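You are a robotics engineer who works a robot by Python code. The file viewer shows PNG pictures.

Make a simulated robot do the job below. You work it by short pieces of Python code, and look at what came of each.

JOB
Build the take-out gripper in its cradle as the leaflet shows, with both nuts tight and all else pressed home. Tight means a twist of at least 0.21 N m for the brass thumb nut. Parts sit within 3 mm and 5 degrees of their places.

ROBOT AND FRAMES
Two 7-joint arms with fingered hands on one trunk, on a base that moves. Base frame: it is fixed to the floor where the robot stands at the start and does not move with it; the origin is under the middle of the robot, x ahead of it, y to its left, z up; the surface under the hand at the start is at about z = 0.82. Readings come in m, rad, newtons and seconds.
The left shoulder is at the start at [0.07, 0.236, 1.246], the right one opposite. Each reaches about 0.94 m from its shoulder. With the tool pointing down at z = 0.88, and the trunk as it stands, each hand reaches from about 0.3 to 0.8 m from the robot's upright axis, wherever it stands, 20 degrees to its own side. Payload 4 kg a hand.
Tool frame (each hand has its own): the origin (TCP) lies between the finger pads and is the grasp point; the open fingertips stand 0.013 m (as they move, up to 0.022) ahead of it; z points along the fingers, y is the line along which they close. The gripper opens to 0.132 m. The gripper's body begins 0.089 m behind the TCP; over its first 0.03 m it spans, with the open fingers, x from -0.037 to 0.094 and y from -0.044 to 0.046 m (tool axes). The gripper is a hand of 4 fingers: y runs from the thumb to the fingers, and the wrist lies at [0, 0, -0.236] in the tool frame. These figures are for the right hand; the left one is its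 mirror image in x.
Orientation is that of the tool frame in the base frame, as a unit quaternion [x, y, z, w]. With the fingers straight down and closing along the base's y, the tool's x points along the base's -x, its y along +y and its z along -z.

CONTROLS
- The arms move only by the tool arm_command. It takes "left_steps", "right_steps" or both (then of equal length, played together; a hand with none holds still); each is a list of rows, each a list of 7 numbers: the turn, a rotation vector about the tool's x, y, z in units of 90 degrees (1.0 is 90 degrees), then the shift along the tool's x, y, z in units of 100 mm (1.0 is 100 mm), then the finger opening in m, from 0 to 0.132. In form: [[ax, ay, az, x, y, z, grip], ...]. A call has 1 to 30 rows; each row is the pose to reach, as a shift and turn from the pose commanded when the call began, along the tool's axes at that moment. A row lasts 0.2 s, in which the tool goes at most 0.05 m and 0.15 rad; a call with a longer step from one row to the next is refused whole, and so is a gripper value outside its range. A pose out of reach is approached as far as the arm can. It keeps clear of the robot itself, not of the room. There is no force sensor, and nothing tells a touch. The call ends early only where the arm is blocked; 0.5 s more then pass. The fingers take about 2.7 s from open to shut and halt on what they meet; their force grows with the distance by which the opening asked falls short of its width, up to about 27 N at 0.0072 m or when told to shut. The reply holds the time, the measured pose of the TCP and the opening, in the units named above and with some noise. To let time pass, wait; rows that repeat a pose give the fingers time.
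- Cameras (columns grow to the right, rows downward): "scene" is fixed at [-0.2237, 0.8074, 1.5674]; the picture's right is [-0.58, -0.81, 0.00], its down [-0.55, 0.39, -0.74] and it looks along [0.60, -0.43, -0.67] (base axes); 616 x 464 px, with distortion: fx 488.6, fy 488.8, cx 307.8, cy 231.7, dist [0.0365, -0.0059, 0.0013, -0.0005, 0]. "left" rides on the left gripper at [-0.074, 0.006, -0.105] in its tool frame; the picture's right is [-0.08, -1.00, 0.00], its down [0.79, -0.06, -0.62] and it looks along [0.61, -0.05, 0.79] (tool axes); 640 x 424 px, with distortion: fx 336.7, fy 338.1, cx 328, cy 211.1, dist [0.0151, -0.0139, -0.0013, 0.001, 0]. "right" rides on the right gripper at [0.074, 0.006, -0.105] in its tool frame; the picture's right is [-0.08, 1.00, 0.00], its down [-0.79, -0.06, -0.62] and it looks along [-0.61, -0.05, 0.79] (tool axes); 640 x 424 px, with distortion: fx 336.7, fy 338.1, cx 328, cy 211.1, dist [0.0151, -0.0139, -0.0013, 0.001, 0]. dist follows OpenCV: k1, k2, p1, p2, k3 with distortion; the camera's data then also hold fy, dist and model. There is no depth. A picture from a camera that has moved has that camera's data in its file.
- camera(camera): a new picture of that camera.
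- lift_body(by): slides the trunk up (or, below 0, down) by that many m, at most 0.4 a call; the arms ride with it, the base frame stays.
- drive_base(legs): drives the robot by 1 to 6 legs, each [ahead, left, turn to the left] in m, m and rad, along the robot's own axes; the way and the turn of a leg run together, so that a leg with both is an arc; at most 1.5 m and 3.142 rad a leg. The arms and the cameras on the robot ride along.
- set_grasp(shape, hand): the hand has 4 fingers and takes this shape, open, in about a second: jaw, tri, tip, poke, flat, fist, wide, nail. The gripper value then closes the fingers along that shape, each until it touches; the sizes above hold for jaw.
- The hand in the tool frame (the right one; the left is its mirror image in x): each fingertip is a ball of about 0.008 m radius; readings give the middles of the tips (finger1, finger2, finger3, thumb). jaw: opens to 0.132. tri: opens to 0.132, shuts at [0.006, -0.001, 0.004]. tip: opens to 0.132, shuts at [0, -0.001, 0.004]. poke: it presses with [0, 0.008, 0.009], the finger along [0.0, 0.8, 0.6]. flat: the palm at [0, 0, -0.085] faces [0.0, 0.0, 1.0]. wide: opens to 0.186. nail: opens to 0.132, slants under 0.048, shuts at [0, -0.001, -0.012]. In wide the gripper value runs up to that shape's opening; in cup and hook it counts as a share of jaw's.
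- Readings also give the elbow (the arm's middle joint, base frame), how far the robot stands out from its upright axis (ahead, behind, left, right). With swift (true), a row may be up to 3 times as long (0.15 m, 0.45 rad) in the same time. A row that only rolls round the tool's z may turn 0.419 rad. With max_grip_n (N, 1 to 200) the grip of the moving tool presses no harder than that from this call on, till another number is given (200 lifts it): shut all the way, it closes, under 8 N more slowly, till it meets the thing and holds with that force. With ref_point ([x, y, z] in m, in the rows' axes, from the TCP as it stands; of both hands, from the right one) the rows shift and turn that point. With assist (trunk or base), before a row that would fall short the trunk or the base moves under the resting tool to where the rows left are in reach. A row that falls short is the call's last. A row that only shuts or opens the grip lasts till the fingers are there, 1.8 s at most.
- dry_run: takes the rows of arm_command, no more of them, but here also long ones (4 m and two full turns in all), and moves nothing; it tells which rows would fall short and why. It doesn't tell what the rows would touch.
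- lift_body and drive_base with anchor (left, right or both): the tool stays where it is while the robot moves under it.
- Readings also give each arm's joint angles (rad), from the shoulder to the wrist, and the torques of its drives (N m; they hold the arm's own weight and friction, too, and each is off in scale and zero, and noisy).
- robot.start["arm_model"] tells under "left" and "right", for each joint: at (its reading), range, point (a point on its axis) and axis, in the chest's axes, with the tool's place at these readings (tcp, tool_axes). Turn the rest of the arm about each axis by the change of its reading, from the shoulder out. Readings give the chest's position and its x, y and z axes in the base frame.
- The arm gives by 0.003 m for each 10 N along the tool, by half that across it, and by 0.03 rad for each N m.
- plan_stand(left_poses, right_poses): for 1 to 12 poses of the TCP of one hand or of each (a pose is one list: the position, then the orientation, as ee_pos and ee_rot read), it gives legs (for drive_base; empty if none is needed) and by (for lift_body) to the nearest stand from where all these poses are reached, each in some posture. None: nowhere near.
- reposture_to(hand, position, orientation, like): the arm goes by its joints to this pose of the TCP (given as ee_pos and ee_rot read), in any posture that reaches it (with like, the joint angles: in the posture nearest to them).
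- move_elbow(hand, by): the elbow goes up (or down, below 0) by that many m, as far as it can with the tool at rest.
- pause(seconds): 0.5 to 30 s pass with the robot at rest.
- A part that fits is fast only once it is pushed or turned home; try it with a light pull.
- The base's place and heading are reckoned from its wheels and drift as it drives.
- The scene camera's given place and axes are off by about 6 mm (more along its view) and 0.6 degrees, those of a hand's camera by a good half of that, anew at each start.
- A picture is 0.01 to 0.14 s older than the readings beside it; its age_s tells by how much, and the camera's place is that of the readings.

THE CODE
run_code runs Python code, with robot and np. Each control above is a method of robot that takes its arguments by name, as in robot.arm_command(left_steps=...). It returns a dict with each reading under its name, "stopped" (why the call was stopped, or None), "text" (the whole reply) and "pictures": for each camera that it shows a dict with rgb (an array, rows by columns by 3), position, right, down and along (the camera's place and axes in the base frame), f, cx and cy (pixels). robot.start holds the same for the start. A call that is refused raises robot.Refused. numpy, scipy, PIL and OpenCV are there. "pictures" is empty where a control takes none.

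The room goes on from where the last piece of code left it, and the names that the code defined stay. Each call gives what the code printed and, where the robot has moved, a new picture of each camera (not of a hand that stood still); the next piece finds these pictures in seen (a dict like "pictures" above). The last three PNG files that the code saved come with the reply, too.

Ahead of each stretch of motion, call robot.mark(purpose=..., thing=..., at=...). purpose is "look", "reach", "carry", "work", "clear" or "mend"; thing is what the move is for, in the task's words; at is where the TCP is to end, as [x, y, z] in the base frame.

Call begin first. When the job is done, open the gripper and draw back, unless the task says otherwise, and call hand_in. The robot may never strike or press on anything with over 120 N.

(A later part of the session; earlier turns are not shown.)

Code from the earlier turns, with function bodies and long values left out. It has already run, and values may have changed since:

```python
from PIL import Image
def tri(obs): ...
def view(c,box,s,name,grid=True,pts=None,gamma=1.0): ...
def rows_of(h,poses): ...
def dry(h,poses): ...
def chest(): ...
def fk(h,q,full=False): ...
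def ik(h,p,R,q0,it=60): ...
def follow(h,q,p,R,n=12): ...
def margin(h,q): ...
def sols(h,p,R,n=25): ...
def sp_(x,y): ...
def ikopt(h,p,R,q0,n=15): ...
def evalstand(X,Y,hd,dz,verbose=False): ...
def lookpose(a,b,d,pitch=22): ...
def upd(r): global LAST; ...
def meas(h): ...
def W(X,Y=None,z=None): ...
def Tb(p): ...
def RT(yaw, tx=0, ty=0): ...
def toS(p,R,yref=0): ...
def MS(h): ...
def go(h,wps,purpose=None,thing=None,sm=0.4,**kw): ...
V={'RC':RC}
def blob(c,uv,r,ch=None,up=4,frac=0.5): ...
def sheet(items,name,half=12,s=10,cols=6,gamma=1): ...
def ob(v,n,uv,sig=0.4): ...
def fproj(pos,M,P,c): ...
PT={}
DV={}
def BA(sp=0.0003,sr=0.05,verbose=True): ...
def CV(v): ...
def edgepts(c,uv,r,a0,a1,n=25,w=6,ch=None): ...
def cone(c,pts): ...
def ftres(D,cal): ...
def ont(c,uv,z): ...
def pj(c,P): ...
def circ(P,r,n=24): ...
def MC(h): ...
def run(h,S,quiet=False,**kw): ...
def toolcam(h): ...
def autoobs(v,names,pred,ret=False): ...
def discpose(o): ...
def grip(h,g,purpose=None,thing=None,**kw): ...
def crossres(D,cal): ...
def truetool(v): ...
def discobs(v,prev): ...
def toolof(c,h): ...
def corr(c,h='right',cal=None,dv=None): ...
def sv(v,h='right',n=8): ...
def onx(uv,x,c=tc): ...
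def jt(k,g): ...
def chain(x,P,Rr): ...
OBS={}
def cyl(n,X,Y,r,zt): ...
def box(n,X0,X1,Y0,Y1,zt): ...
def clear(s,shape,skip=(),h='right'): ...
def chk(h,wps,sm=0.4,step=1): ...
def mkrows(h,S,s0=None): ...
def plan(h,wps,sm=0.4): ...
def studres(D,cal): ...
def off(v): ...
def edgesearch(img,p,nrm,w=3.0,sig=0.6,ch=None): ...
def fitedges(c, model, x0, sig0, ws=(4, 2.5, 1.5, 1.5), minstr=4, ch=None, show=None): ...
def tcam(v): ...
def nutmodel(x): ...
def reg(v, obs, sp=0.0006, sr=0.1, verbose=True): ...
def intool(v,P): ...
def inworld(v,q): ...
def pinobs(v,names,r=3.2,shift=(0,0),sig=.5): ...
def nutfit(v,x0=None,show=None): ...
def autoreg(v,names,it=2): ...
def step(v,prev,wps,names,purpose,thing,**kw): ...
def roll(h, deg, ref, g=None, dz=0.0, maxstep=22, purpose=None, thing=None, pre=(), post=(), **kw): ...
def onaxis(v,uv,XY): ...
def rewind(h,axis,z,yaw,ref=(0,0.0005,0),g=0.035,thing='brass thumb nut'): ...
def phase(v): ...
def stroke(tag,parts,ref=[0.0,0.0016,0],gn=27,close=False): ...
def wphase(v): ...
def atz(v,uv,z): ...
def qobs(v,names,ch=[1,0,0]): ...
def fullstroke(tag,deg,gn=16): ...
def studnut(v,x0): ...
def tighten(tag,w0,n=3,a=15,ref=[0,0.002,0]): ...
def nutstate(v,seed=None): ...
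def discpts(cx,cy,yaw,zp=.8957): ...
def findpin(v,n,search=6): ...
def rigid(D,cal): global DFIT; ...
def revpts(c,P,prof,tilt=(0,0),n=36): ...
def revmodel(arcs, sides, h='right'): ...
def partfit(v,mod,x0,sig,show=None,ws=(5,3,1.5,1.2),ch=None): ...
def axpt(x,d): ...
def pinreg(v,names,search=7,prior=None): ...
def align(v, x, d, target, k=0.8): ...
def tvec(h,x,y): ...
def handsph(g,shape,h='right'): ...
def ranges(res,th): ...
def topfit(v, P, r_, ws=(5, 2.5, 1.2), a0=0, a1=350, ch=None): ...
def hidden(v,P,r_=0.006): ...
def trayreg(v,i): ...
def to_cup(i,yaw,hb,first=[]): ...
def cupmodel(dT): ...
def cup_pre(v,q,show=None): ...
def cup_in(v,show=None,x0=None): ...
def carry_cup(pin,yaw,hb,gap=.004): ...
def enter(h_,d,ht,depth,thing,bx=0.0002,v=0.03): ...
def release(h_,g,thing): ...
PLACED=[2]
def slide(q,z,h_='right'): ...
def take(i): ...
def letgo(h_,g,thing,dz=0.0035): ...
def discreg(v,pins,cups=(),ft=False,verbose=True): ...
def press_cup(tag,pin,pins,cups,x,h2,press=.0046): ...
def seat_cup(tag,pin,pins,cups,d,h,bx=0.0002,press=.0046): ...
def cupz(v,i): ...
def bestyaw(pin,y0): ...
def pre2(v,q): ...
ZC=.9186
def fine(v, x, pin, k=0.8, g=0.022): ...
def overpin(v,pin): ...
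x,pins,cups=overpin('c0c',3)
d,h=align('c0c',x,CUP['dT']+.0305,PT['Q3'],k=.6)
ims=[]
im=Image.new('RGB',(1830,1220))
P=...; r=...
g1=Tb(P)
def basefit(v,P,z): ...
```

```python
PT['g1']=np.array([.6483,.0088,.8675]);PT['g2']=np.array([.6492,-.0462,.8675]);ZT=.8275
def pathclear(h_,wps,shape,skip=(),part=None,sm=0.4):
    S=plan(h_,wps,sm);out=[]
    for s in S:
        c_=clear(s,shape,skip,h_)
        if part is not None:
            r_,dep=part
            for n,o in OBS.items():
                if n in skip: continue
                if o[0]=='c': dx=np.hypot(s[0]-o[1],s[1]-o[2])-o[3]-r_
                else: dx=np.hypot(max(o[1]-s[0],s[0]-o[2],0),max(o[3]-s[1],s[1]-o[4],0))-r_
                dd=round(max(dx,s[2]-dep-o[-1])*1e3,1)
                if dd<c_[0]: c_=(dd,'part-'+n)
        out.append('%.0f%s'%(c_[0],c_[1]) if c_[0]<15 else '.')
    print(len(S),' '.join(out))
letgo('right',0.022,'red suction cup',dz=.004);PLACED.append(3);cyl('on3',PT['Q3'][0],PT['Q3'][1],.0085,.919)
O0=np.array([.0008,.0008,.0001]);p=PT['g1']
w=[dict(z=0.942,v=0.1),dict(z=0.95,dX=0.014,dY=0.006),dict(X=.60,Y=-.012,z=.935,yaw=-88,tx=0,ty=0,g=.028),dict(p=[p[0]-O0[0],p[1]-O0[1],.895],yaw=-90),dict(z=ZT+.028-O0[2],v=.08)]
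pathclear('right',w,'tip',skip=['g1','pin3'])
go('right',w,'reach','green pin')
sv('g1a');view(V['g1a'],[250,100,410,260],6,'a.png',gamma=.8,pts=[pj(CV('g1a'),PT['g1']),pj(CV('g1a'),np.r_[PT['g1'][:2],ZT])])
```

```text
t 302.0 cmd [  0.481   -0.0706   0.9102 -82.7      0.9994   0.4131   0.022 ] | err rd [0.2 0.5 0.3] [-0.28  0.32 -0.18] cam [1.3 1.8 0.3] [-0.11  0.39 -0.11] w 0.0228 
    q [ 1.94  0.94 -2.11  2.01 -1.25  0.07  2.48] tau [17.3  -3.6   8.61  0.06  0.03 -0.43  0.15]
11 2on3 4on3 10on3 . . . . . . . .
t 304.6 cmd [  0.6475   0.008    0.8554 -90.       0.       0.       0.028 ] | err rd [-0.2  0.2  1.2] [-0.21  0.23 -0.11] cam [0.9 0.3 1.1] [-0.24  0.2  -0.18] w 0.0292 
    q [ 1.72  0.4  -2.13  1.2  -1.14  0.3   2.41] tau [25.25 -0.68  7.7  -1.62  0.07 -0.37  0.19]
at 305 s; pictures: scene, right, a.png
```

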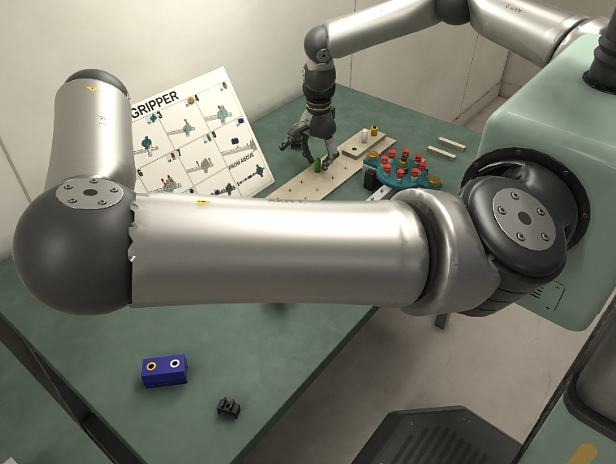

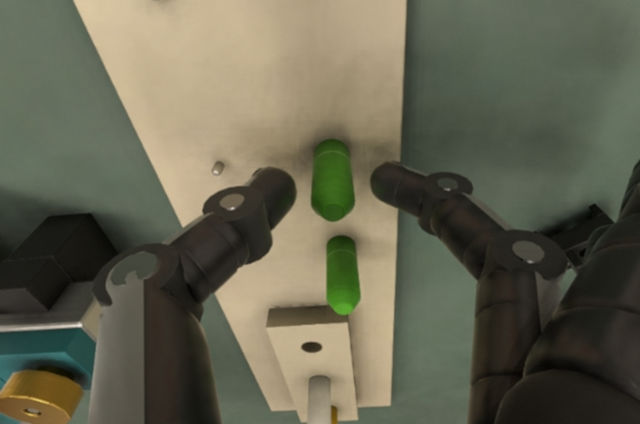

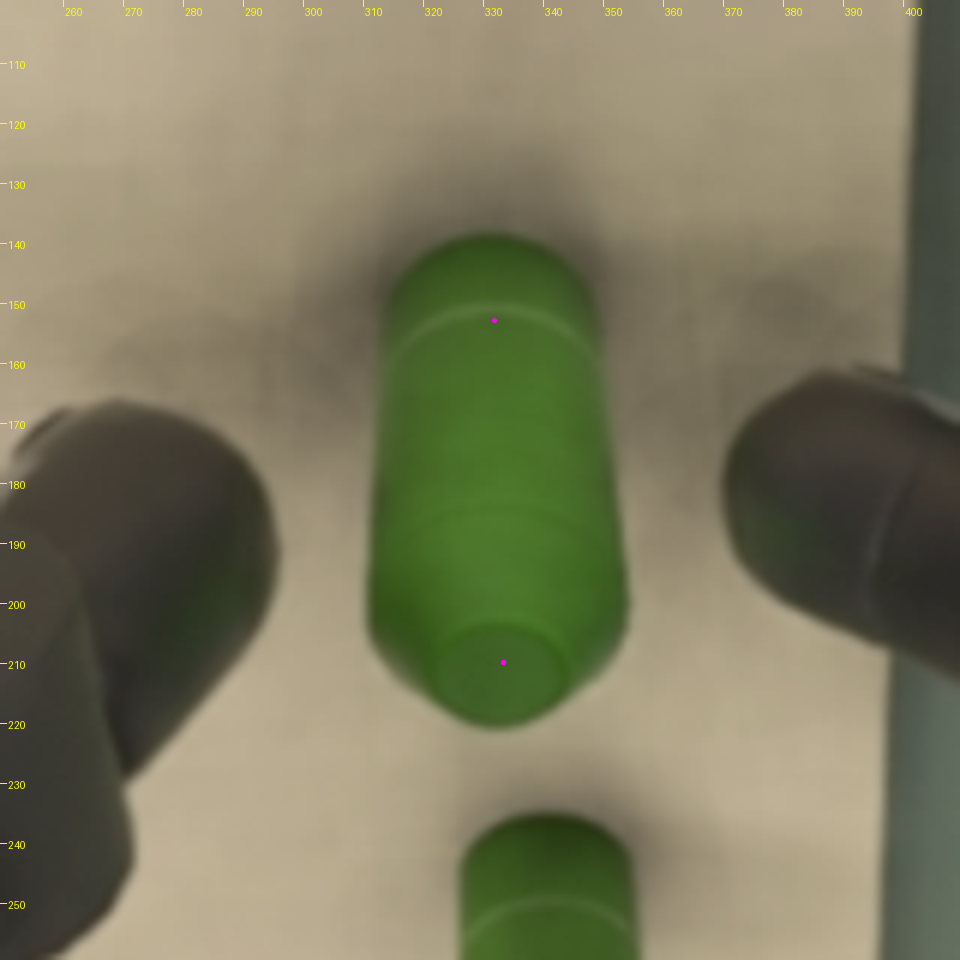

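```python
GR={}
def greenmodel(dB): return revmodel([(dB-.040,110,250),(dB,-75,75)],[(dB-.012,dB-.002)])
def gfit(v,P,ws=(4,2.5,1.2),r=(.0039,.0076,.0076)):
    # world-frame fit of an upright green pin; returns image points of top and base centres
    c=dict(CV(v));c['rgb']=V[v]['rgb'];d=Tb(c['position'])-P;a0=np.arctan2(d[1],d[0])
    def arc(aa): a=np.radians(aa)+a0;return np.c_[np.cos(a),np.sin(a),0*a],np.c_[-np.sin(a),np.cos(a),0*a]
    U1,T1=arc(np.linspace(120,240,9));U2,T2=arc(np.linspace(-70,70,13));U3,_=arc(np.array([-85.,85.]))
    def m(x):
        A=[U1*x[3]+[x[0],x[1],x[2]],U2*x[4]+[x[0],x[1],x[2]-.04]]+[np.array([s*x[4]+[x[0],x[1],x[2]-zz] for zz in np.linspace(.012,.036,7)]) for s in U3]
        return W(np.vstack(A)),W(np.vstack([T1,T2,np.tile([0,0,1],(14,1))]))
    x,sd,e,ok=fitedges(c,m,[*P,r[0],r[1]],[.002,.002,.002,.0002,.0002],ws=ws);print(v,x.round(4),sd.round(4),e.round(2),ok)
    return [(P,pj(c,x[:3]),.5),(P-[0,0,.04],pj(c,x[:3]-[0,0,.04]),.5)]
DV['g1a']=np.zeros(6)
obs=gfit('g1a',PT['g1'])+gfit('g1a',PT['g2']);reg('g1a',obs);off('g1a')
q=intool('g1a',PT['g1']-[0,0,.04]);print(q*1e3)
def green_pre(v,q):
    dB=q[2]-.004;m=greenmodel(dB)
    x=partfit(v,m,[q[0],q[1],.004,0,0,.0039,.0076,.0076],[.001,.001,1e-5,.003,.003,.0002,.0003,.0003],ws=(3,2,1.2),show='a.png');GR.update(dB=dB,m=m,x0=x);return x
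green_pre('g1a',q)
```

```text
g1a [0.6479 0.0078 0.8674 0.004  0.0079] [0.     0.0005 0.0009 0.0002 0.0001] 0.1 1.0
g1a [ 0.6488 -0.0466  0.8684  0.0039  0.0078] [0.     0.0006 0.0005 0.0002 0.0001] 0.07 1.0
g1a dv [ 0.18  0.59 -0.62] [0.03 0.01 0.01] res [[0.0, 0.2], [-0.0, -0.2], [0.0, -0.2], [0.0, -0.1]]
true-cmd [0.68 0.78 0.54] [-0.21  0.22 -0.12]
[ 0.0825  0.0124 28.4368]
g1a part mm [0.04 0.06 4.  ] tilt [ 0.2 -0.1] r [4.   7.89 7.85] sd [0.16 0.06 0.01] [0.2 0.2] e 0.18 1.0
at 305 s; pictures: a.png
```

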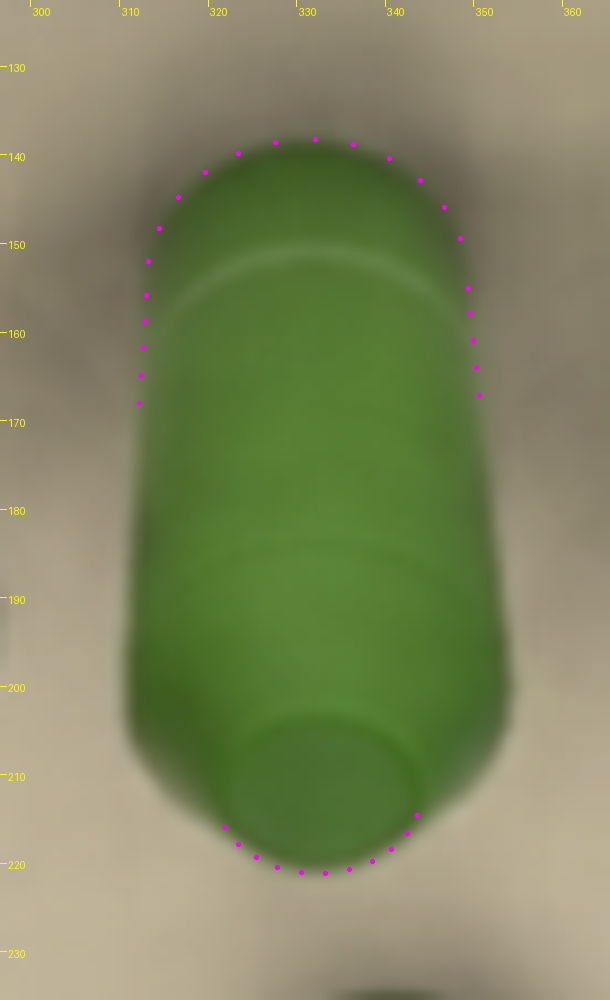

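```python
grip('right',0.006,'reach','green pin',max_grip_n=18);OBS.pop('g1')
O0=np.array([.0005,.0008,.0007]);p=PT['peg6']
w=[dict(dz=.011,v=.05),dict(z=.895,v=.16),dict(X=.59,Y=.018,z=.935),dict(X=p[0]-O0[0]+.012,Y=p[1]-O0[1],z=.94,yaw=-90),dict(X=p[0]-O0[0],Y=p[1]-O0[1],z=.932,v=.1),dict(z=.8852+.004+.0284-O0[2],v=.06)]
pathclear('right',w,'tip',part=(.008,.0285))
go('right',w,'carry','green pin')
def green_in(v,show=None): 
    x=partfit(v,GR['m'],GR['x0'],[.001,.003,.0006,.1,.1,1e-6,1e-6,1e-6],show=show,ws=(7,4,2.5,1.2));GR['x']=x;return x
sv('g1c');x=green_in('g1c','a.png')
cups=[i for i in PLACED if not hidden('g1c',np.r_[PT['Q%d'%i][:2],ZC],.008)];print(cups)
```

```text
t 305.7 cmd [  0.6475   0.008    0.8554 -90.       0.       0.       0.006 ] | err rd [0.3 0.4 1.5] [-0.21  0.23 -0.11] cam [1.4 0.6 1.4] [-0.24  0.25 -0.2 ] w 0.0159 
    q [ 1.72  0.4  -2.13  1.19 -1.14  0.3   2.41] tau [24.65 -0.65  7.75 -1.97  0.05 -0.39  0.2 ]
11 . . . . . . . . . 14part-beam 10part-beam
t 308.3 cmd [  0.4381   0.0297   0.9169 -90.       0.       0.       0.006 ] | err rd [1.3 1.1 1.8] [-0.21  0.23 -0.11] cam [1.  0.8 1.5] [-0.23  0.29 -0.23] w 0.0159 
    q [ 1.94  0.72 -2.06  2.17 -1.22  0.09  2.98] tau [17.74 -2.16  8.4  -1.19  0.   -0.26  0.1 ]
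g1c part mm [-0.37  0.16  3.64] tilt [1.6 0.7] r [4.   7.89 7.85] sd [0.38 0.06 0.53] [0.2 0.4] e 0.18 1.0
[2, 6, 0, 4, 5, 7, 1, 3]
at 308 s; pictures: scene, right, a.png
```

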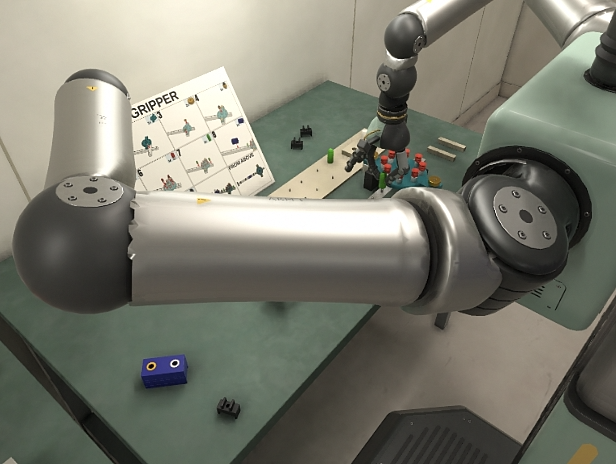

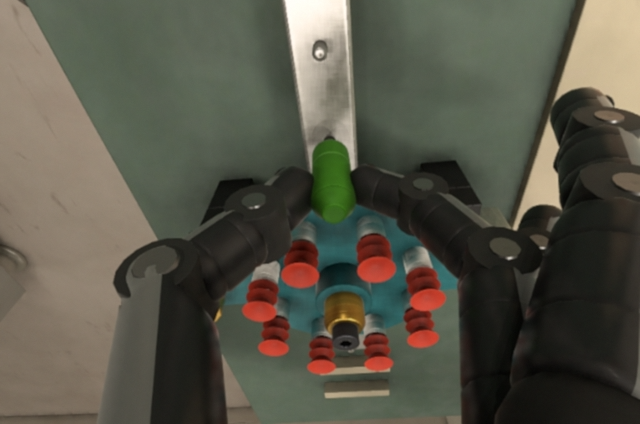

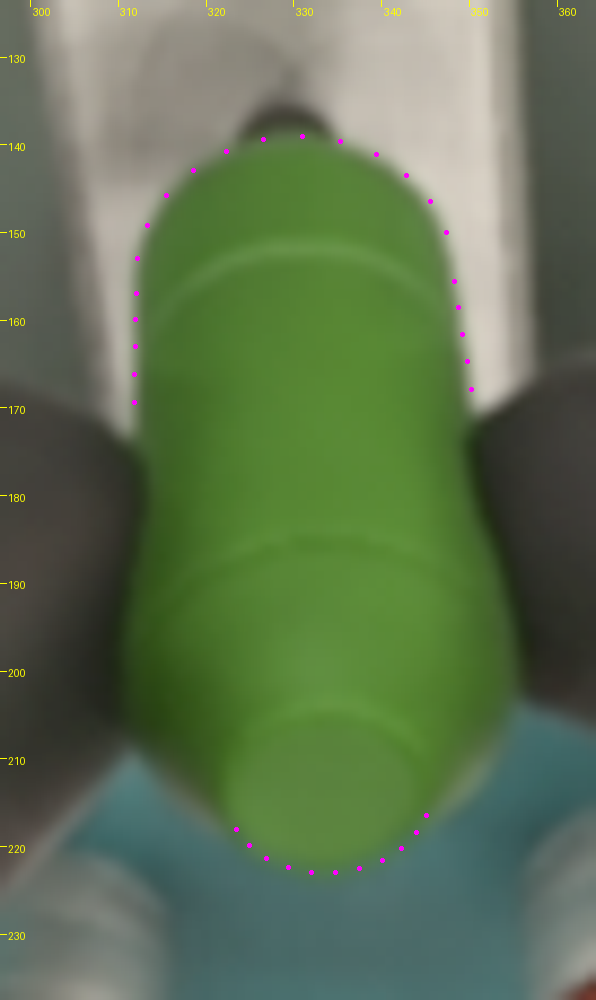

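```python
print([j['range'] for j in robot.start['arm_model']['right']['joints']] if 'joints' in robot.start['arm_model']['right'] else robot.start['arm_model']['right'])
discreg('g1c',[],[0,1,7,2,6,3,4,5])
ZB=.877
c=CV('g1c')
a=np.radians(np.arange(0,360,20));ring=lambda P,z,r:np.array([pj(c,[P[0]+r*np.cos(t),P[1]+r*np.sin(t),z]) for t in a])
A=view(V['g1c'],[300,25,345,75],16,None,pts=np.vstack([ring(PT['peg5'],ZB,.0028),pj(c,PT['peg5'])]))
B=view(V['g1c'],[305,115,355,165],16,None,pts=ring(PT['peg6'],ZB,.0028))
im=Image.new('RGB',(1540,800));im.paste(A,(0,0));im.paste(B,(730,0));im.save('a.png')
d,h=align('g1c',x,GR['dB'],PT['peg6'],k=.6);print(d,h)
```

```text
{'at': [2.20051, 0.30526, -1.92807, 1.5221, -1.46067, 0.60022, 1.14197], 'range': [[-1.15192, 2.96706], [-0.40143, 2.56563], [-2.56563, 2.56563], [0.03491, 2.51327], [-1.46608, 1.46608], [-2.00713, 2.00713], [-3.00197, 3.00197]], 'point': [[0.066, -0.1636, 0.0003], [0.066, -0.2368, 0.0002], [0.1461, -0.2682, 0.059], [0.3467, -0.3134, 0.1925], [0.5021, -0.0782, 0.1861], [0.5428, -0.0966, 0.1215], [0.5431, -0.0965, 0.0665]], 'axis': [[0.0, -1.0, -0.001], [0.5915, 0.0008, -0.8063], [0.769, -0.3012, 0.5639], [-0.4695, 0.3326, 0.8179], [0.7469, -0.3443, 0.5688], [0.4164, 0.9092, 0.0036], [0.0058, 0.0013, -1.0]], 'slides': [False, False, False, False, False, False, False], 'tcp': [0.5441, -0.0963, -0.1148], 'tool_axes': [[-1.0, 0.0006, -0.0058], [0.0006, 1.0, 0.0013], [0.0058, 0.0013, -1.0]]}
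cup 0 0.08 0.93 8.62
cup 1 0.09 1.0 8.64
cup 7 0.1 1.0 8.56
cup 2 0.11 1.0 8.58
cup 6 0.08 1.0 8.6
cup 3 0.11 1.0 8.58
cup 4 0.1 0.9 8.47
cup 5 0.16 0.93 8.54
g1c dv [ 0.01  0.29 -0.48] [0.   0.   0.01] res [[-0.2, -0.0], [-0.0, -0.1], [0.1, -0.1], [-0.0, -0.1], [0.1, 0.0], [-0.0, -0.1], [-0.1, 0.1], [0.2, 0.0]]
true-cmd [1.22 1.21 1.15] [-0.21  0.26 -0.17]
tip [0.439  0.0308 0.89  ] miss [-0.35 -0.24 -4.81] delta [-0.73 -0.09  0.  ] [-0.    0.78 -0.31]
{'dX': np.float64(-0.0007294954036753398), 'dY': np.float64(-9.004885715346161e-05), 'dtx': np.float64(0.7782086997081739), 'dty': np.float64(-0.306144482619059)} 0.004807775732612485
at 308 s; pictures: a.png
```

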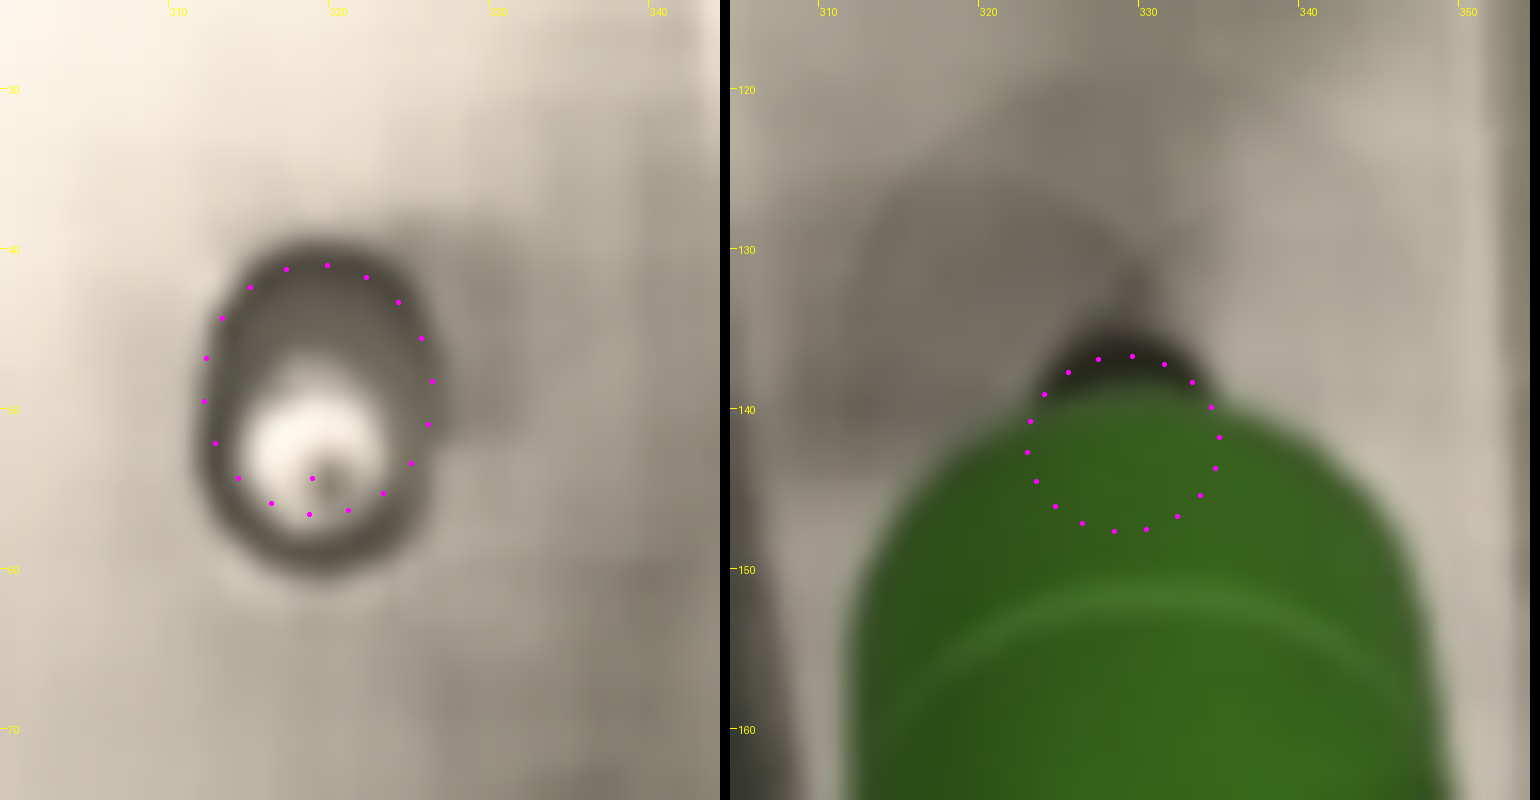

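```python
ZB=.8761
d['dyaw']=1.5;d['dX']+=0.0001
enter('right',d,h,0.0042,'green pin',bx=0.0002)
sv('g1d');o=discreg('g1d',[],[0,1,7,2,6,3]);x=green_in('g1d');_,h2=align('g1d',x,GR['dB'],PT['peg6'])
```

```text
t 309.6 cmd [  0.4375   0.0299   0.9079 -88.5      0.7782  -0.3061   0.006 ] | err rd [1.  0.8 1.8] [-0.15  0.01  0.05] cam [0.4 1.  1.8] [-0.25  0.21  0.1 ] w 0.0159 
    q [ 1.92  0.72 -2.07  2.17 -1.21  0.06  2.96] tau [16.34 -2.58  7.56 -0.04  0.04 -0.37  0.23]
cup 0 0.07 1.0 8.6
cup 1 0.1 1.0 8.59
cup 7 0.11 1.0 8.53
cup 2 0.1 1.0 8.51
cup 6 0.1 1.0 8.59
cup 3 0.1 1.0 8.55
g1d dv [0.38 0.76 0.14] [-0.01 -0.    0.01] res [[-0.2, -0.1], [0.2, -0.2], [-0.1, -0.0], [0.2, -0.0], [-0.1, 0.2], [0.1, 0.1]]
true-cmd [1.23 1.55 1.96] [-0.18  0.11  0.06]
g1d part mm [0.05 0.17 2.59] tilt [ 1.5 -1.6] r [4.   7.89 7.85] sd [0.52 0.06 0.73] [0.2 0.5] e 0.16 1.0
tip [0.4387 0.0307 0.8828] miss [-0.08 -0.11  2.33] delta [-0.28 -0.82  0.01] [-0.01  0.42  1.5 ]
at 310 s; pictures: scene, right
```

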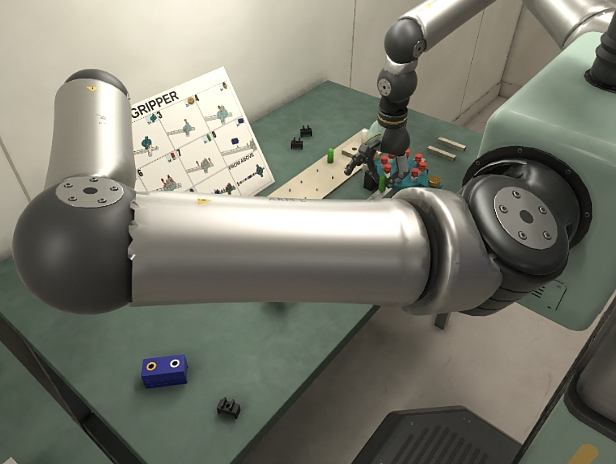

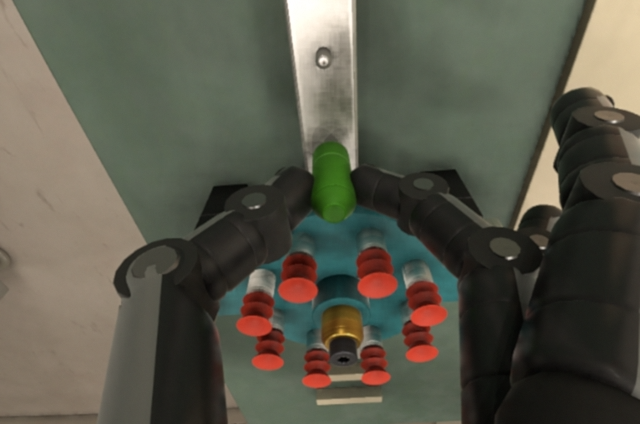

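```python
go('right',[dict(dz=-0.0025,dY=-0.0005,v=0.02)],'work','green pin')
sv('g1d2');o=discreg('g1d2',[],[0,1,7,2,6,3]);x=green_in('g1d2');_,h2=align('g1d2',x,GR['dB'],PT['peg6'])
```

```text
t 310.6 cmd [  0.4375   0.0294   0.9054 -88.5      0.7782  -0.3061   0.006 ] | err rd [1.9 1.  3.3] [-0.15  0.01  0.05] cam [1.7 2.  4. ] [-0.16  0.23  0.04] w 0.016 
    q [ 1.92  0.72 -2.07  2.17 -1.21  0.05  2.95] tau [15.02 -2.17  6.38  0.66  0.04 -0.47  0.13]
cup 0 0.08 1.0 8.6
cup 1 0.06 1.0 8.6
cup 7 0.1 1.0 8.55
cup 2 0.1 1.0 8.56
cup 6 0.1 1.0 8.57
cup 3 0.1 1.0 8.57
g1d2 dv [-0.49  0.13 -0.1 ] [-0.   -0.   -0.01] res [[-0.2, -0.0], [0.0, -0.0], [0.0, -0.1], [0.1, -0.0], [-0.0, 0.1], [-0.0, 0.0]]
true-cmd [1.38 1.8  3.54] [-0.16  0.12  0.05]
g1d2 part mm [-0.34  0.26  2.86] tilt [ 2.  -0.2] r [4.   7.89 7.85] sd [0.52 0.07 0.73] [0.2 0.5] e 0.08 1.0
tip [0.4388 0.0306 0.8817] miss [-0.11 -0.04  3.52] delta [-0.52 -0.24  0.  ] [-0.01  0.86  0.42]
at 311 s; pictures: scene
```

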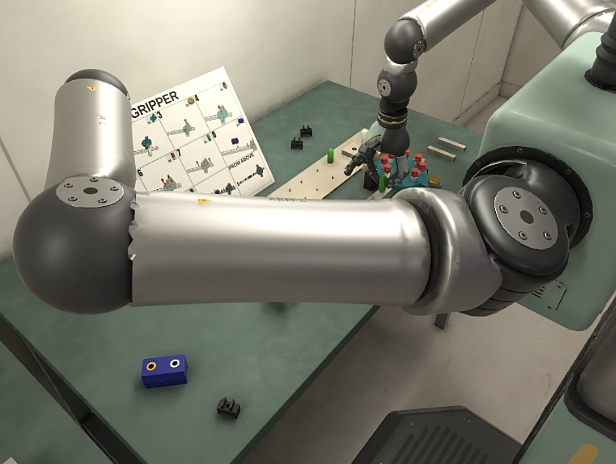

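```python
go('right',[dict(dz=-0.003,v=0.02)],'work','green pin')
sv('g1d3');o=discreg('g1d3',[],[0,1,7,2,6,3]);x=green_in('g1d3','a.png');_,h2=align('g1d3',x,GR['dB'],PT['peg6'])
```

```text
t 311.4 cmd [  0.4375   0.0294   0.9024 -88.5      0.7782  -0.3061   0.006 ] | err rd [0.3 1.6 6.1] [-0.08  0.17  0.03] cam [0.7 2.8 4.4] [-0.08  0.23  0.08] w 0.0163 
    q [ 1.92  0.72 -2.07  2.16 -1.21  0.05  2.95] tau [14.93 -2.81  6.45 -0.24  0.17 -0.5   0.14]
cup 0 0.09 1.0 8.6
cup 1 0.05 1.0 8.61
cup 7 0.11 1.0 8.59
cup 2 0.12 1.0 8.55
cup 6 0.1 1.0 8.6
cup 3 0.11 1.0 8.59
g1d3 dv [ 0.93  0.5  -0.81] [0.01 0.01 0.02] res [[0.0, -0.0], [0.2, -0.1], [0.2, -0.0], [-0.1, -0.1], [0.1, 0.1], [-0.1, -0.1]]
true-cmd [1.51 2.45 4.47] [-0.06  0.19  0.07]
g1d3 part mm [-0.28  0.4   2.36] tilt [ 2.9 -1.2] r [4.   7.89 7.85] sd [0.55 0.06 0.76] [0.2 0.5] e 0.11 1.0
tip [0.4387 0.0309 0.8801] miss [-0.02 -0.33  5.08] delta [-0.73 -0.9   0.01] [-0.01  1.52  1.23]
at 311 s; pictures: scene, a.png
```

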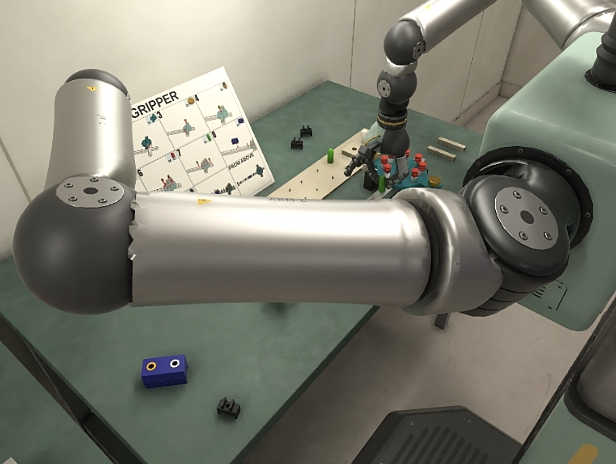

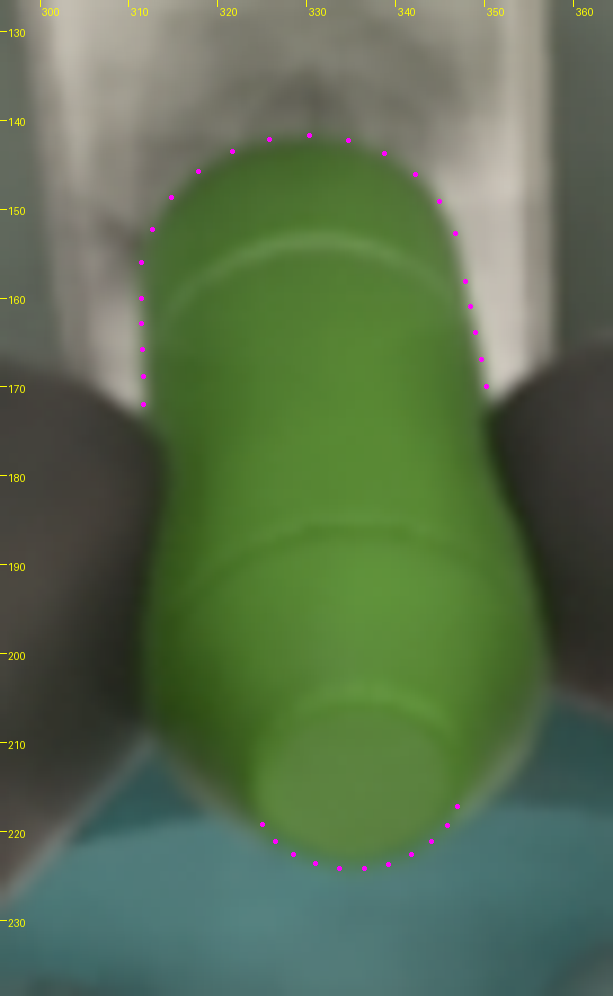

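```python
go('right',[dict(dz=-0.004,dX=-.0009,dY=-0.0007,dtx=1.4,dty=.8,v=0.012)],'work','green pin')
sv('g1e');o=discreg('g1e',[],[0,1,7,2,6,3]);x=green_in('g1e','a.png');_,h2=align('g1e',x,GR['dB'],PT['peg6'])
def greentop(v,P):
    uv=pj(CV(v),inworld(v,axpt(GR['x'],GR['dB']-.04)));z,miss=onaxis(v,uv,P);print('top on axis z',round(z,4),'off',round(miss*1e3,2))
    uv=pj(CV(v),inworld(v,axpt(GR['x'],GR['dB'])));z,miss=onaxis(v,uv,P);print('base on axis z',round(z,4),'off',round(miss*1e3,2))
greentop('g1e',PT['peg6'])
```

```text
t 312.5 cmd [  0.4366   0.0287   0.8984 -88.5      2.1782   0.4939   0.006 ] | err rd [1.7 1.6 4.7] [-0.08  0.29 -0.3 ] cam [0.8 1.8 5.2] [-0.1   0.34 -0.18] w 0.0162 
    q [ 1.91  0.73 -2.08  2.19 -1.19  0.    2.96] tau [14.22 -1.93  5.53  1.19 -0.02 -0.18  0.13]
cup 0 0.09 1.0 8.61
cup 1 0.1 1.0 8.59
cup 7 0.1 1.0 8.55
cup 2 0.11 1.0 8.53
cup 6 0.1 1.0 8.56
cup 3 0.1 1.0 8.6
g1e dv [ 0.12  0.58 -0.44] [0.   0.01 0.01] res [[-0.2, -0.0], [0.1, -0.1], [0.0, -0.0], [0.1, -0.1], [0.1, 0.1], [0.0, -0.0]]
true-cmd [1.5  2.27 4.52] [-0.08  0.31 -0.24]
g1e part mm [0.07 0.55 1.86] tilt [ 2.5 -0.4] r [4.   7.89 7.85] sd [0.55 0.07 0.75] [0.2 0.5] e 0.13 1.0
tip [0.4387 0.0309 0.8766] miss [-0.08 -0.39  8.53] delta [-0.09 -0.46 -0.  ] [-0.    0.02  0.14]
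top on axis z 0.916 off 0.13
base on axis z 0.8759 off 0.1
at 313 s; pictures: scene, right, a.png
```

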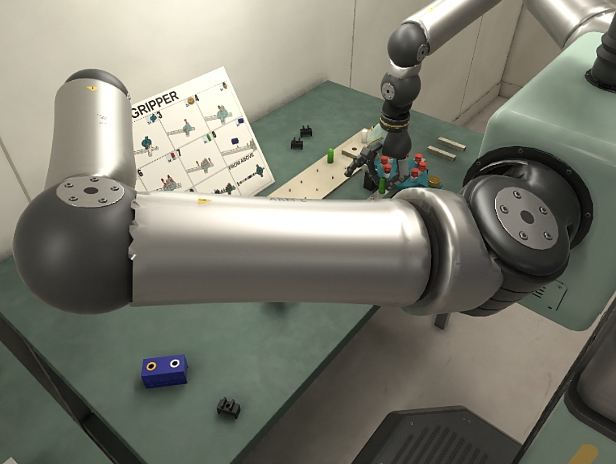

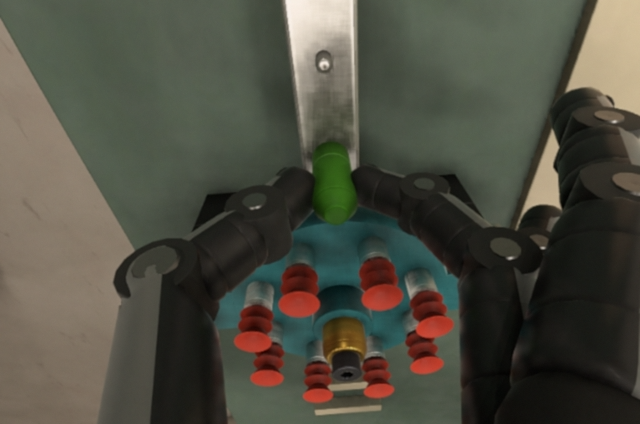

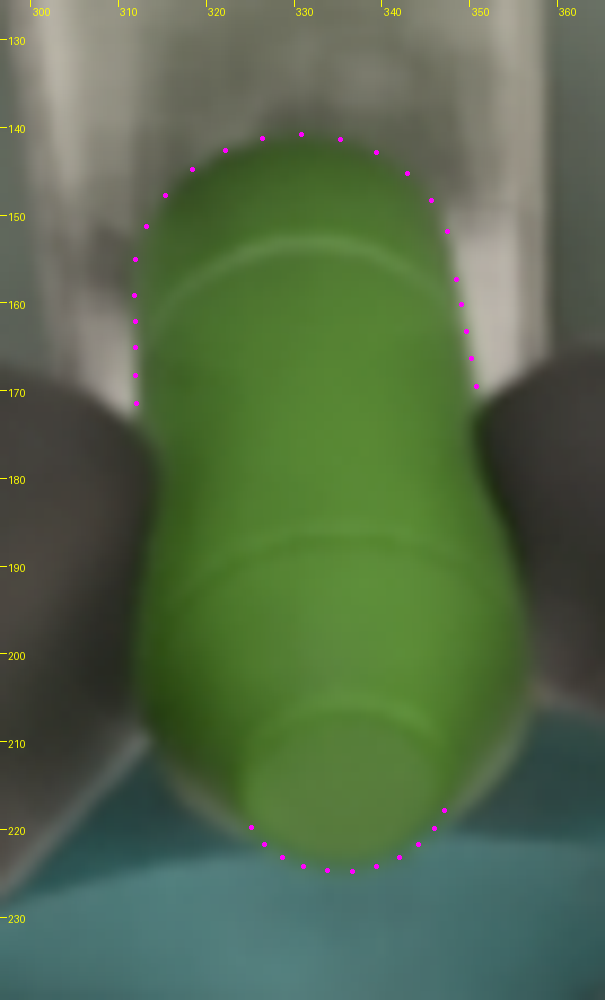

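```python
go('right',[dict(dz=-0.0025,v=0.015)],'work','green pin')
sv('g1f');o=discreg('g1f',[],[0,1,7,2,6,3]);x=green_in('g1f');greentop('g1f',PT['peg6'])
cyl('gr6',PT['peg6'][0],PT['peg6'][1],.008,.9165)
p=PT['peg7b']
for y in (-96,-92,-88,-84,-76): print(y,clear(np.r_[p[:2],.899,y,0,0,.028],'tip'))
```

```text
t 313.2 cmd [  0.4366   0.0287   0.8959 -88.5      2.1782   0.4939   0.006 ] | err rd [1.9 2.4 6.5] [ 0.01  0.38 -0.23] cam [1.4 3.1 5.2] [-0.06  0.52 -0.17] w 0.0163 
    q [ 1.91  0.73 -2.08  2.19 -1.19 -0.    2.96] tau [12.46 -1.95  5.2  -0.12  0.2  -0.2   0.09]
cup 0 0.09 1.0 8.61
cup 1 0.1 1.0 8.6
cup 7 0.1 1.0 8.55
cup 2 0.1 1.0 8.52
cup 6 0.08 1.0 8.57
cup 3 0.09 1.0 8.59
g1f dv [-0.17 -0.42  0.75] [-0.02  0.01 -0.  ] res [[-0.1, 0.1], [0.1, -0.0], [0.1, 0.1], [0.0, -0.0], [-0.1, 0.2], [-0.1, -0.0]]
true-cmd [1.38 2.41 6.62] [-0.03  0.44 -0.21]
g1f part mm [-0.27  0.68  1.89] tilt [ 2.8 -0.2] r [4.   7.89 7.85] sd [0.6  0.05 0.83] [0.2 0.6] e 0.13 1.0
top on axis z 0.9159 off 0.17
base on axis z 0.8757 off 0.08
-96 (np.float64(8.7), 'beam')
-92 (np.float64(8.8), 'beam')
-88 (np.float64(8.8), 'beam')
-84 (np.float64(8.7), 'beam')
-76 (np.float64(8.5), 'beam')
at 313 s; pictures: scene
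```

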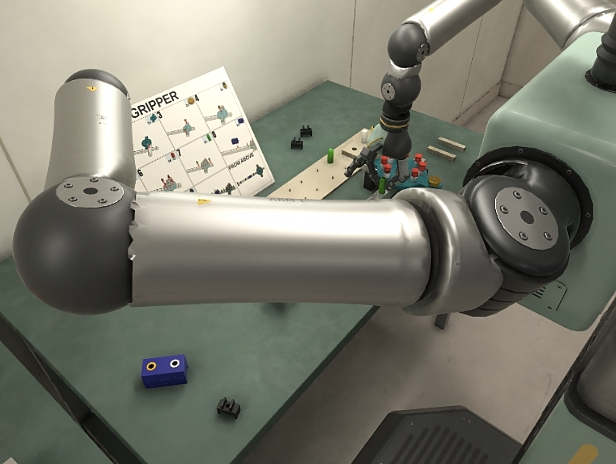

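```python
go('right',[dict(z=0.9040,dY=.0006,v=0.03)],'work','green pin')
sv('g1g');o=discreg('g1g',[],[0,1,7,2,6,3]);x=green_in('g1g');greentop('g1g',PT['peg6'])
```

```text
t 314.3 cmd [  0.4366   0.0293   0.904  -88.5      2.1782   0.4939   0.006 ] | err rd [1.2 0.3 1.6] [-0.08  0.13 -0.28] cam [1.4 1.8 0.3] [-0.12  0.14 -0.37] w 0.0158 
    q [ 1.91  0.73 -2.07  2.19 -1.2   0.01  2.96] tau [17.71 -3.18  8.97  0.65  0.07 -0.19  0.19]
cup 0 0.09 1.0 8.61
cup 1 0.1 1.0 8.59
cup 7 0.11 1.0 8.55
cup 2 0.09 1.0 8.51
cup 6 0.1 1.0 8.6
cup 3 0.1 1.0 8.59
g1g dv [ 0.02  0.74 -0.9 ] [ 0.01 -0.   -0.  ] res [[-0.1, -0.1], [0.1, -0.0], [0.0, -0.1], [0.1, -0.0], [-0.0, -0.1], [-0.0, -0.0]]
true-cmd [1.48 1.77 0.03] [-0.1   0.14 -0.31]
g1g part mm [0.12 0.48 2.87] tilt [ 2.4 -0.4] r [4.   7.89 7.85] sd [0.54 0.06 0.76] [0.2 0.5] e 0.12 1.0
top on axis z 0.9159 off 0.09
base on axis z 0.8759 off 0.01
at 314 s; pictures: scene
```

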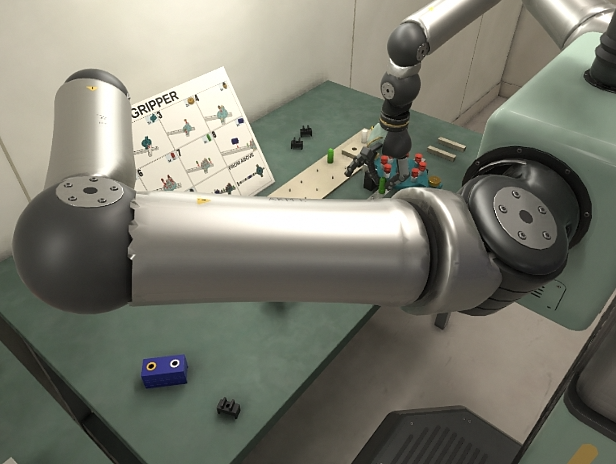

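```python
ZB=.8759
release('right',0.028,'green pin')
O0=np.array([.0007,.0008,.0005]);p=PT['g2']
w=[dict(z=0.936,v=0.12),dict(z=0.945,dX=0.016,dY=0.002),dict(X=.60,Y=-.025,z=.928,yaw=-88,tx=0,ty=0),dict(p=[p[0]-O0[0],p[1]-O0[1],.895],yaw=-88),dict(z=ZT+.028-O0[2],v=.08)]
pathclear('right',w,'tip',skip=['g2'])
go('right',w,'reach','green pin')
sv('g2a');DV['g2a']=np.zeros(6)
obs=gfit('g2a',PT['g2'],r=(.004,.0079));reg('g2a',obs);off('g2a')
q=intool('g2a',PT['g2']-[0,0,.04]);print(q*1e3)
dB=q[2]-.004;m=greenmodel(dB)
x=partfit('g2a',m,[q[0],q[1],.004,0,0,.004,.00789,.00785],[.001,.001,1e-5,.003,.003,1e-6,1e-6,1e-6],ws=(3,2,1.2));GR.update(dB=dB,m=m,x0=x)
```

```text
t 315.8 cmd [  0.4366   0.0293   0.904  -88.5      2.1782   0.4939   0.028 ] | err rd [2.  1.9 0.5] [-0.15  0.15 -0.12] cam [2.5 3.2 0.5] [-0.15  0.2  -0.22] w 0.0283 
    q [ 1.91  0.73 -2.07  2.19 -1.2   0.01  2.96] tau [16.9  -2.33  7.78  0.35 -0.01 -0.38  0.18]
12 4gr6 6gr6 8gr6 . . . . . . . . .
t 318.6 cmd [  0.6485  -0.047    0.855  -88.       0.       0.       0.028 ] | err rd [1.6 1.5 1.3] [-0.17  0.23 -0.11] cam [1.5 1.  0.2] [-0.2   0.27 -0.08] w 0.0291 
    q [ 1.73  0.49 -2.15  1.19 -1.13  0.31  2.28] tau [24.9  -1.73  7.8  -1.9   0.13 -0.35  0.17]
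g2a [ 0.6498 -0.0468  0.8661  0.0041  0.0079] [0.     0.0005 0.0009 0.0002 0.0001] 0.11 1.0
g2a dv [-0.49 -0.3   0.33] [ 0.01  0.   -0.  ] res [[-0.1, 0.3], [-0.1, -0.3]]
true-cmd [0.97 1.1  1.07] [-0.18  0.25 -0.08]
[-0.2474 -0.4071 28.5666]
g2a part mm [-0.34 -0.3   4.  ] tilt [ 0.1 -0.2] r [4.   7.89 7.85] sd [0.05 0.06 0.01] [0.2 0.1] e 0.19 0.97
at 319 s; pictures: scene, right
```

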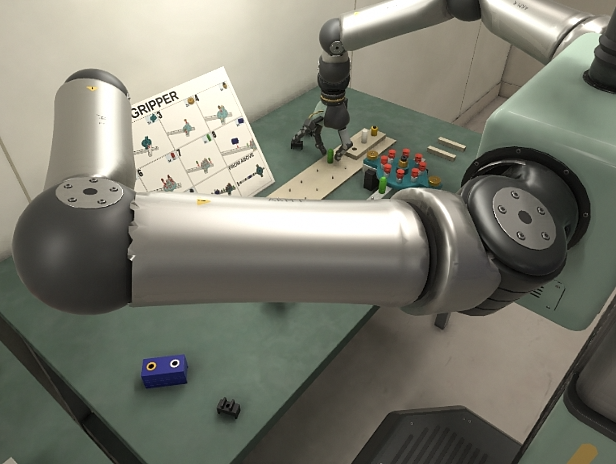

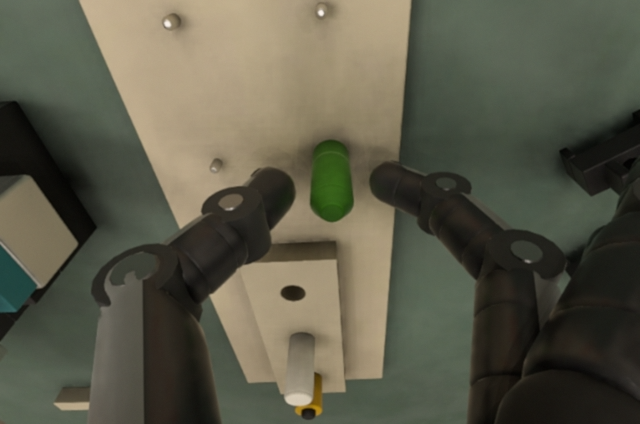

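```python
grip('right',0.006,'reach','green pin',max_grip_n=18);OBS.pop('g2')
O0=np.array([.0010,.0010,.0010]);p=PT['peg7b']
w=[dict(dz=.011,v=.05),dict(z=.90,v=.16),dict(X=.60,Y=-.085,z=.942),dict(X=.52,Y=-.132,z=.945),dict(X=p[0]-O0[0]+.012,Y=p[1]-O0[1],z=.942,yaw=-88),dict(X=p[0]-O0[0],Y=p[1]-O0[1],z=.932,v=.1),dict(z=.8852+.004+.0284-O0[2],v=.06)]
pathclear('right',w,'tip',part=(.008,.0285))
go('right',w,'carry','green pin')
sv('g2c');x=green_in('g2c')
cups=[i for i in PLACED if not hidden('g2c',np.r_[PT['Q%d'%i][:2],ZC],.008)];print(cups)
```

```text
t 319.7 cmd [  0.6485  -0.047    0.855  -88.       0.       0.       0.006 ] | err rd [1.7 1.7 1.4] [-0.17  0.23 -0.11] cam [1.6 1.2 0.4] [-0.21  0.3  -0.07] w 0.0153 
    q [ 1.73  0.49 -2.16  1.19 -1.13  0.31  2.28] tau [24.6  -1.21  7.65 -1.47  0.01 -0.38  0.26]
12 . . . . . . . . . . 13part-beam 10part-beam
t 322.6 cmd [  0.4402  -0.1397   0.9166 -88.       0.       0.       0.006 ] | err rd [ 0.9 -0.2  1. ] [-0.17  0.32 -0.04] cam [1.1 0.7 1.5] [-0.24  0.39  0.03] w 0.015 
    q [ 2.02  1.17 -2.16  2.08 -1.34  0.06  2.42] tau [14.69 -6.26  8.68  0.18  0.05 -0.42  0.2 ]
g2c part mm [-1.16 -0.06  2.85] tilt [ 0.7 -0.7] r [4.   7.89 7.85] sd [0.62 0.07 0.85] [0.2 0.6] e 0.11 1.0
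[4, 5]
at 323 s; pictures: scene, right
```

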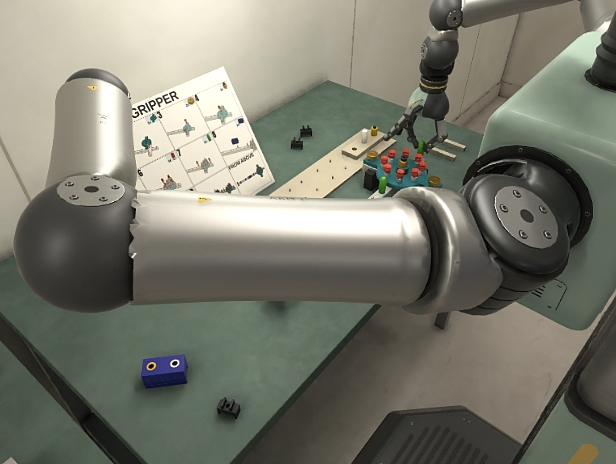

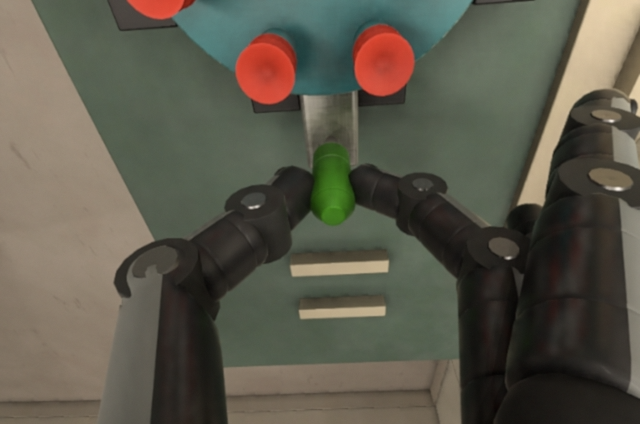

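```python
items=[(v,V[v],pj(CV(v),PT['peg7b'])) for v in ('c4c','c4e','c6c','c6e','c3c','c3e','c2c','c2e','c1c')]
sheet(items,'a.png',half=16,s=11,cols=5)
discreg('g2c',[],[4,5])
x0=GR['x0'].copy();x0[2]=.0035
x=partfit('g2c',GR['m'],x0,[.001,.003,.0002,.1,.1,1e-6,1e-6,1e-6],ws=(7,4,2.5,1.2));GR['x']=x
d,h=align('g2c',x,GR['dB'],PT['peg7b'],k=.8);print(d,h)
c=CV('g2c');view(V['g2c'],[295,90,370,230],7,'b.png',pts=ring(PT['peg7b'],ZB,.003),gamma=.7)
```

```text
cup 4 0.1 1.0 8.5
cup 5 0.08 0.97 8.5
g2c dv [-0.11  0.56  0.2 ] [0. 0. 0.] res [[0.2, -0.1], [-0.2, 0.0]]
true-cmd [1.06 0.81 1.47] [-0.2   0.35 -0.  ]
g2c part mm [-1.57 -0.09  3.41] tilt [ 0.7 -0.3] r [4.   7.89 7.85] sd [0.17 0.06 0.22] [0.2 0.2] e 0.1 1.0
tip [ 0.4411 -0.1406  0.8901] miss [ 0.09  1.92 -5.15] delta [-0.03  1.78  0.01] [-0.    0.26  0.28]
{'dX': np.float64(-3.425802922635279e-05), 'dY': np.float64(0.0017793770122870034), 'dtx': np.float64(0.2631045487439589), 'dty': np.float64(0.2790665083061651)} 0.005149273771108631
at 323 s; pictures: a.png, b.png
```

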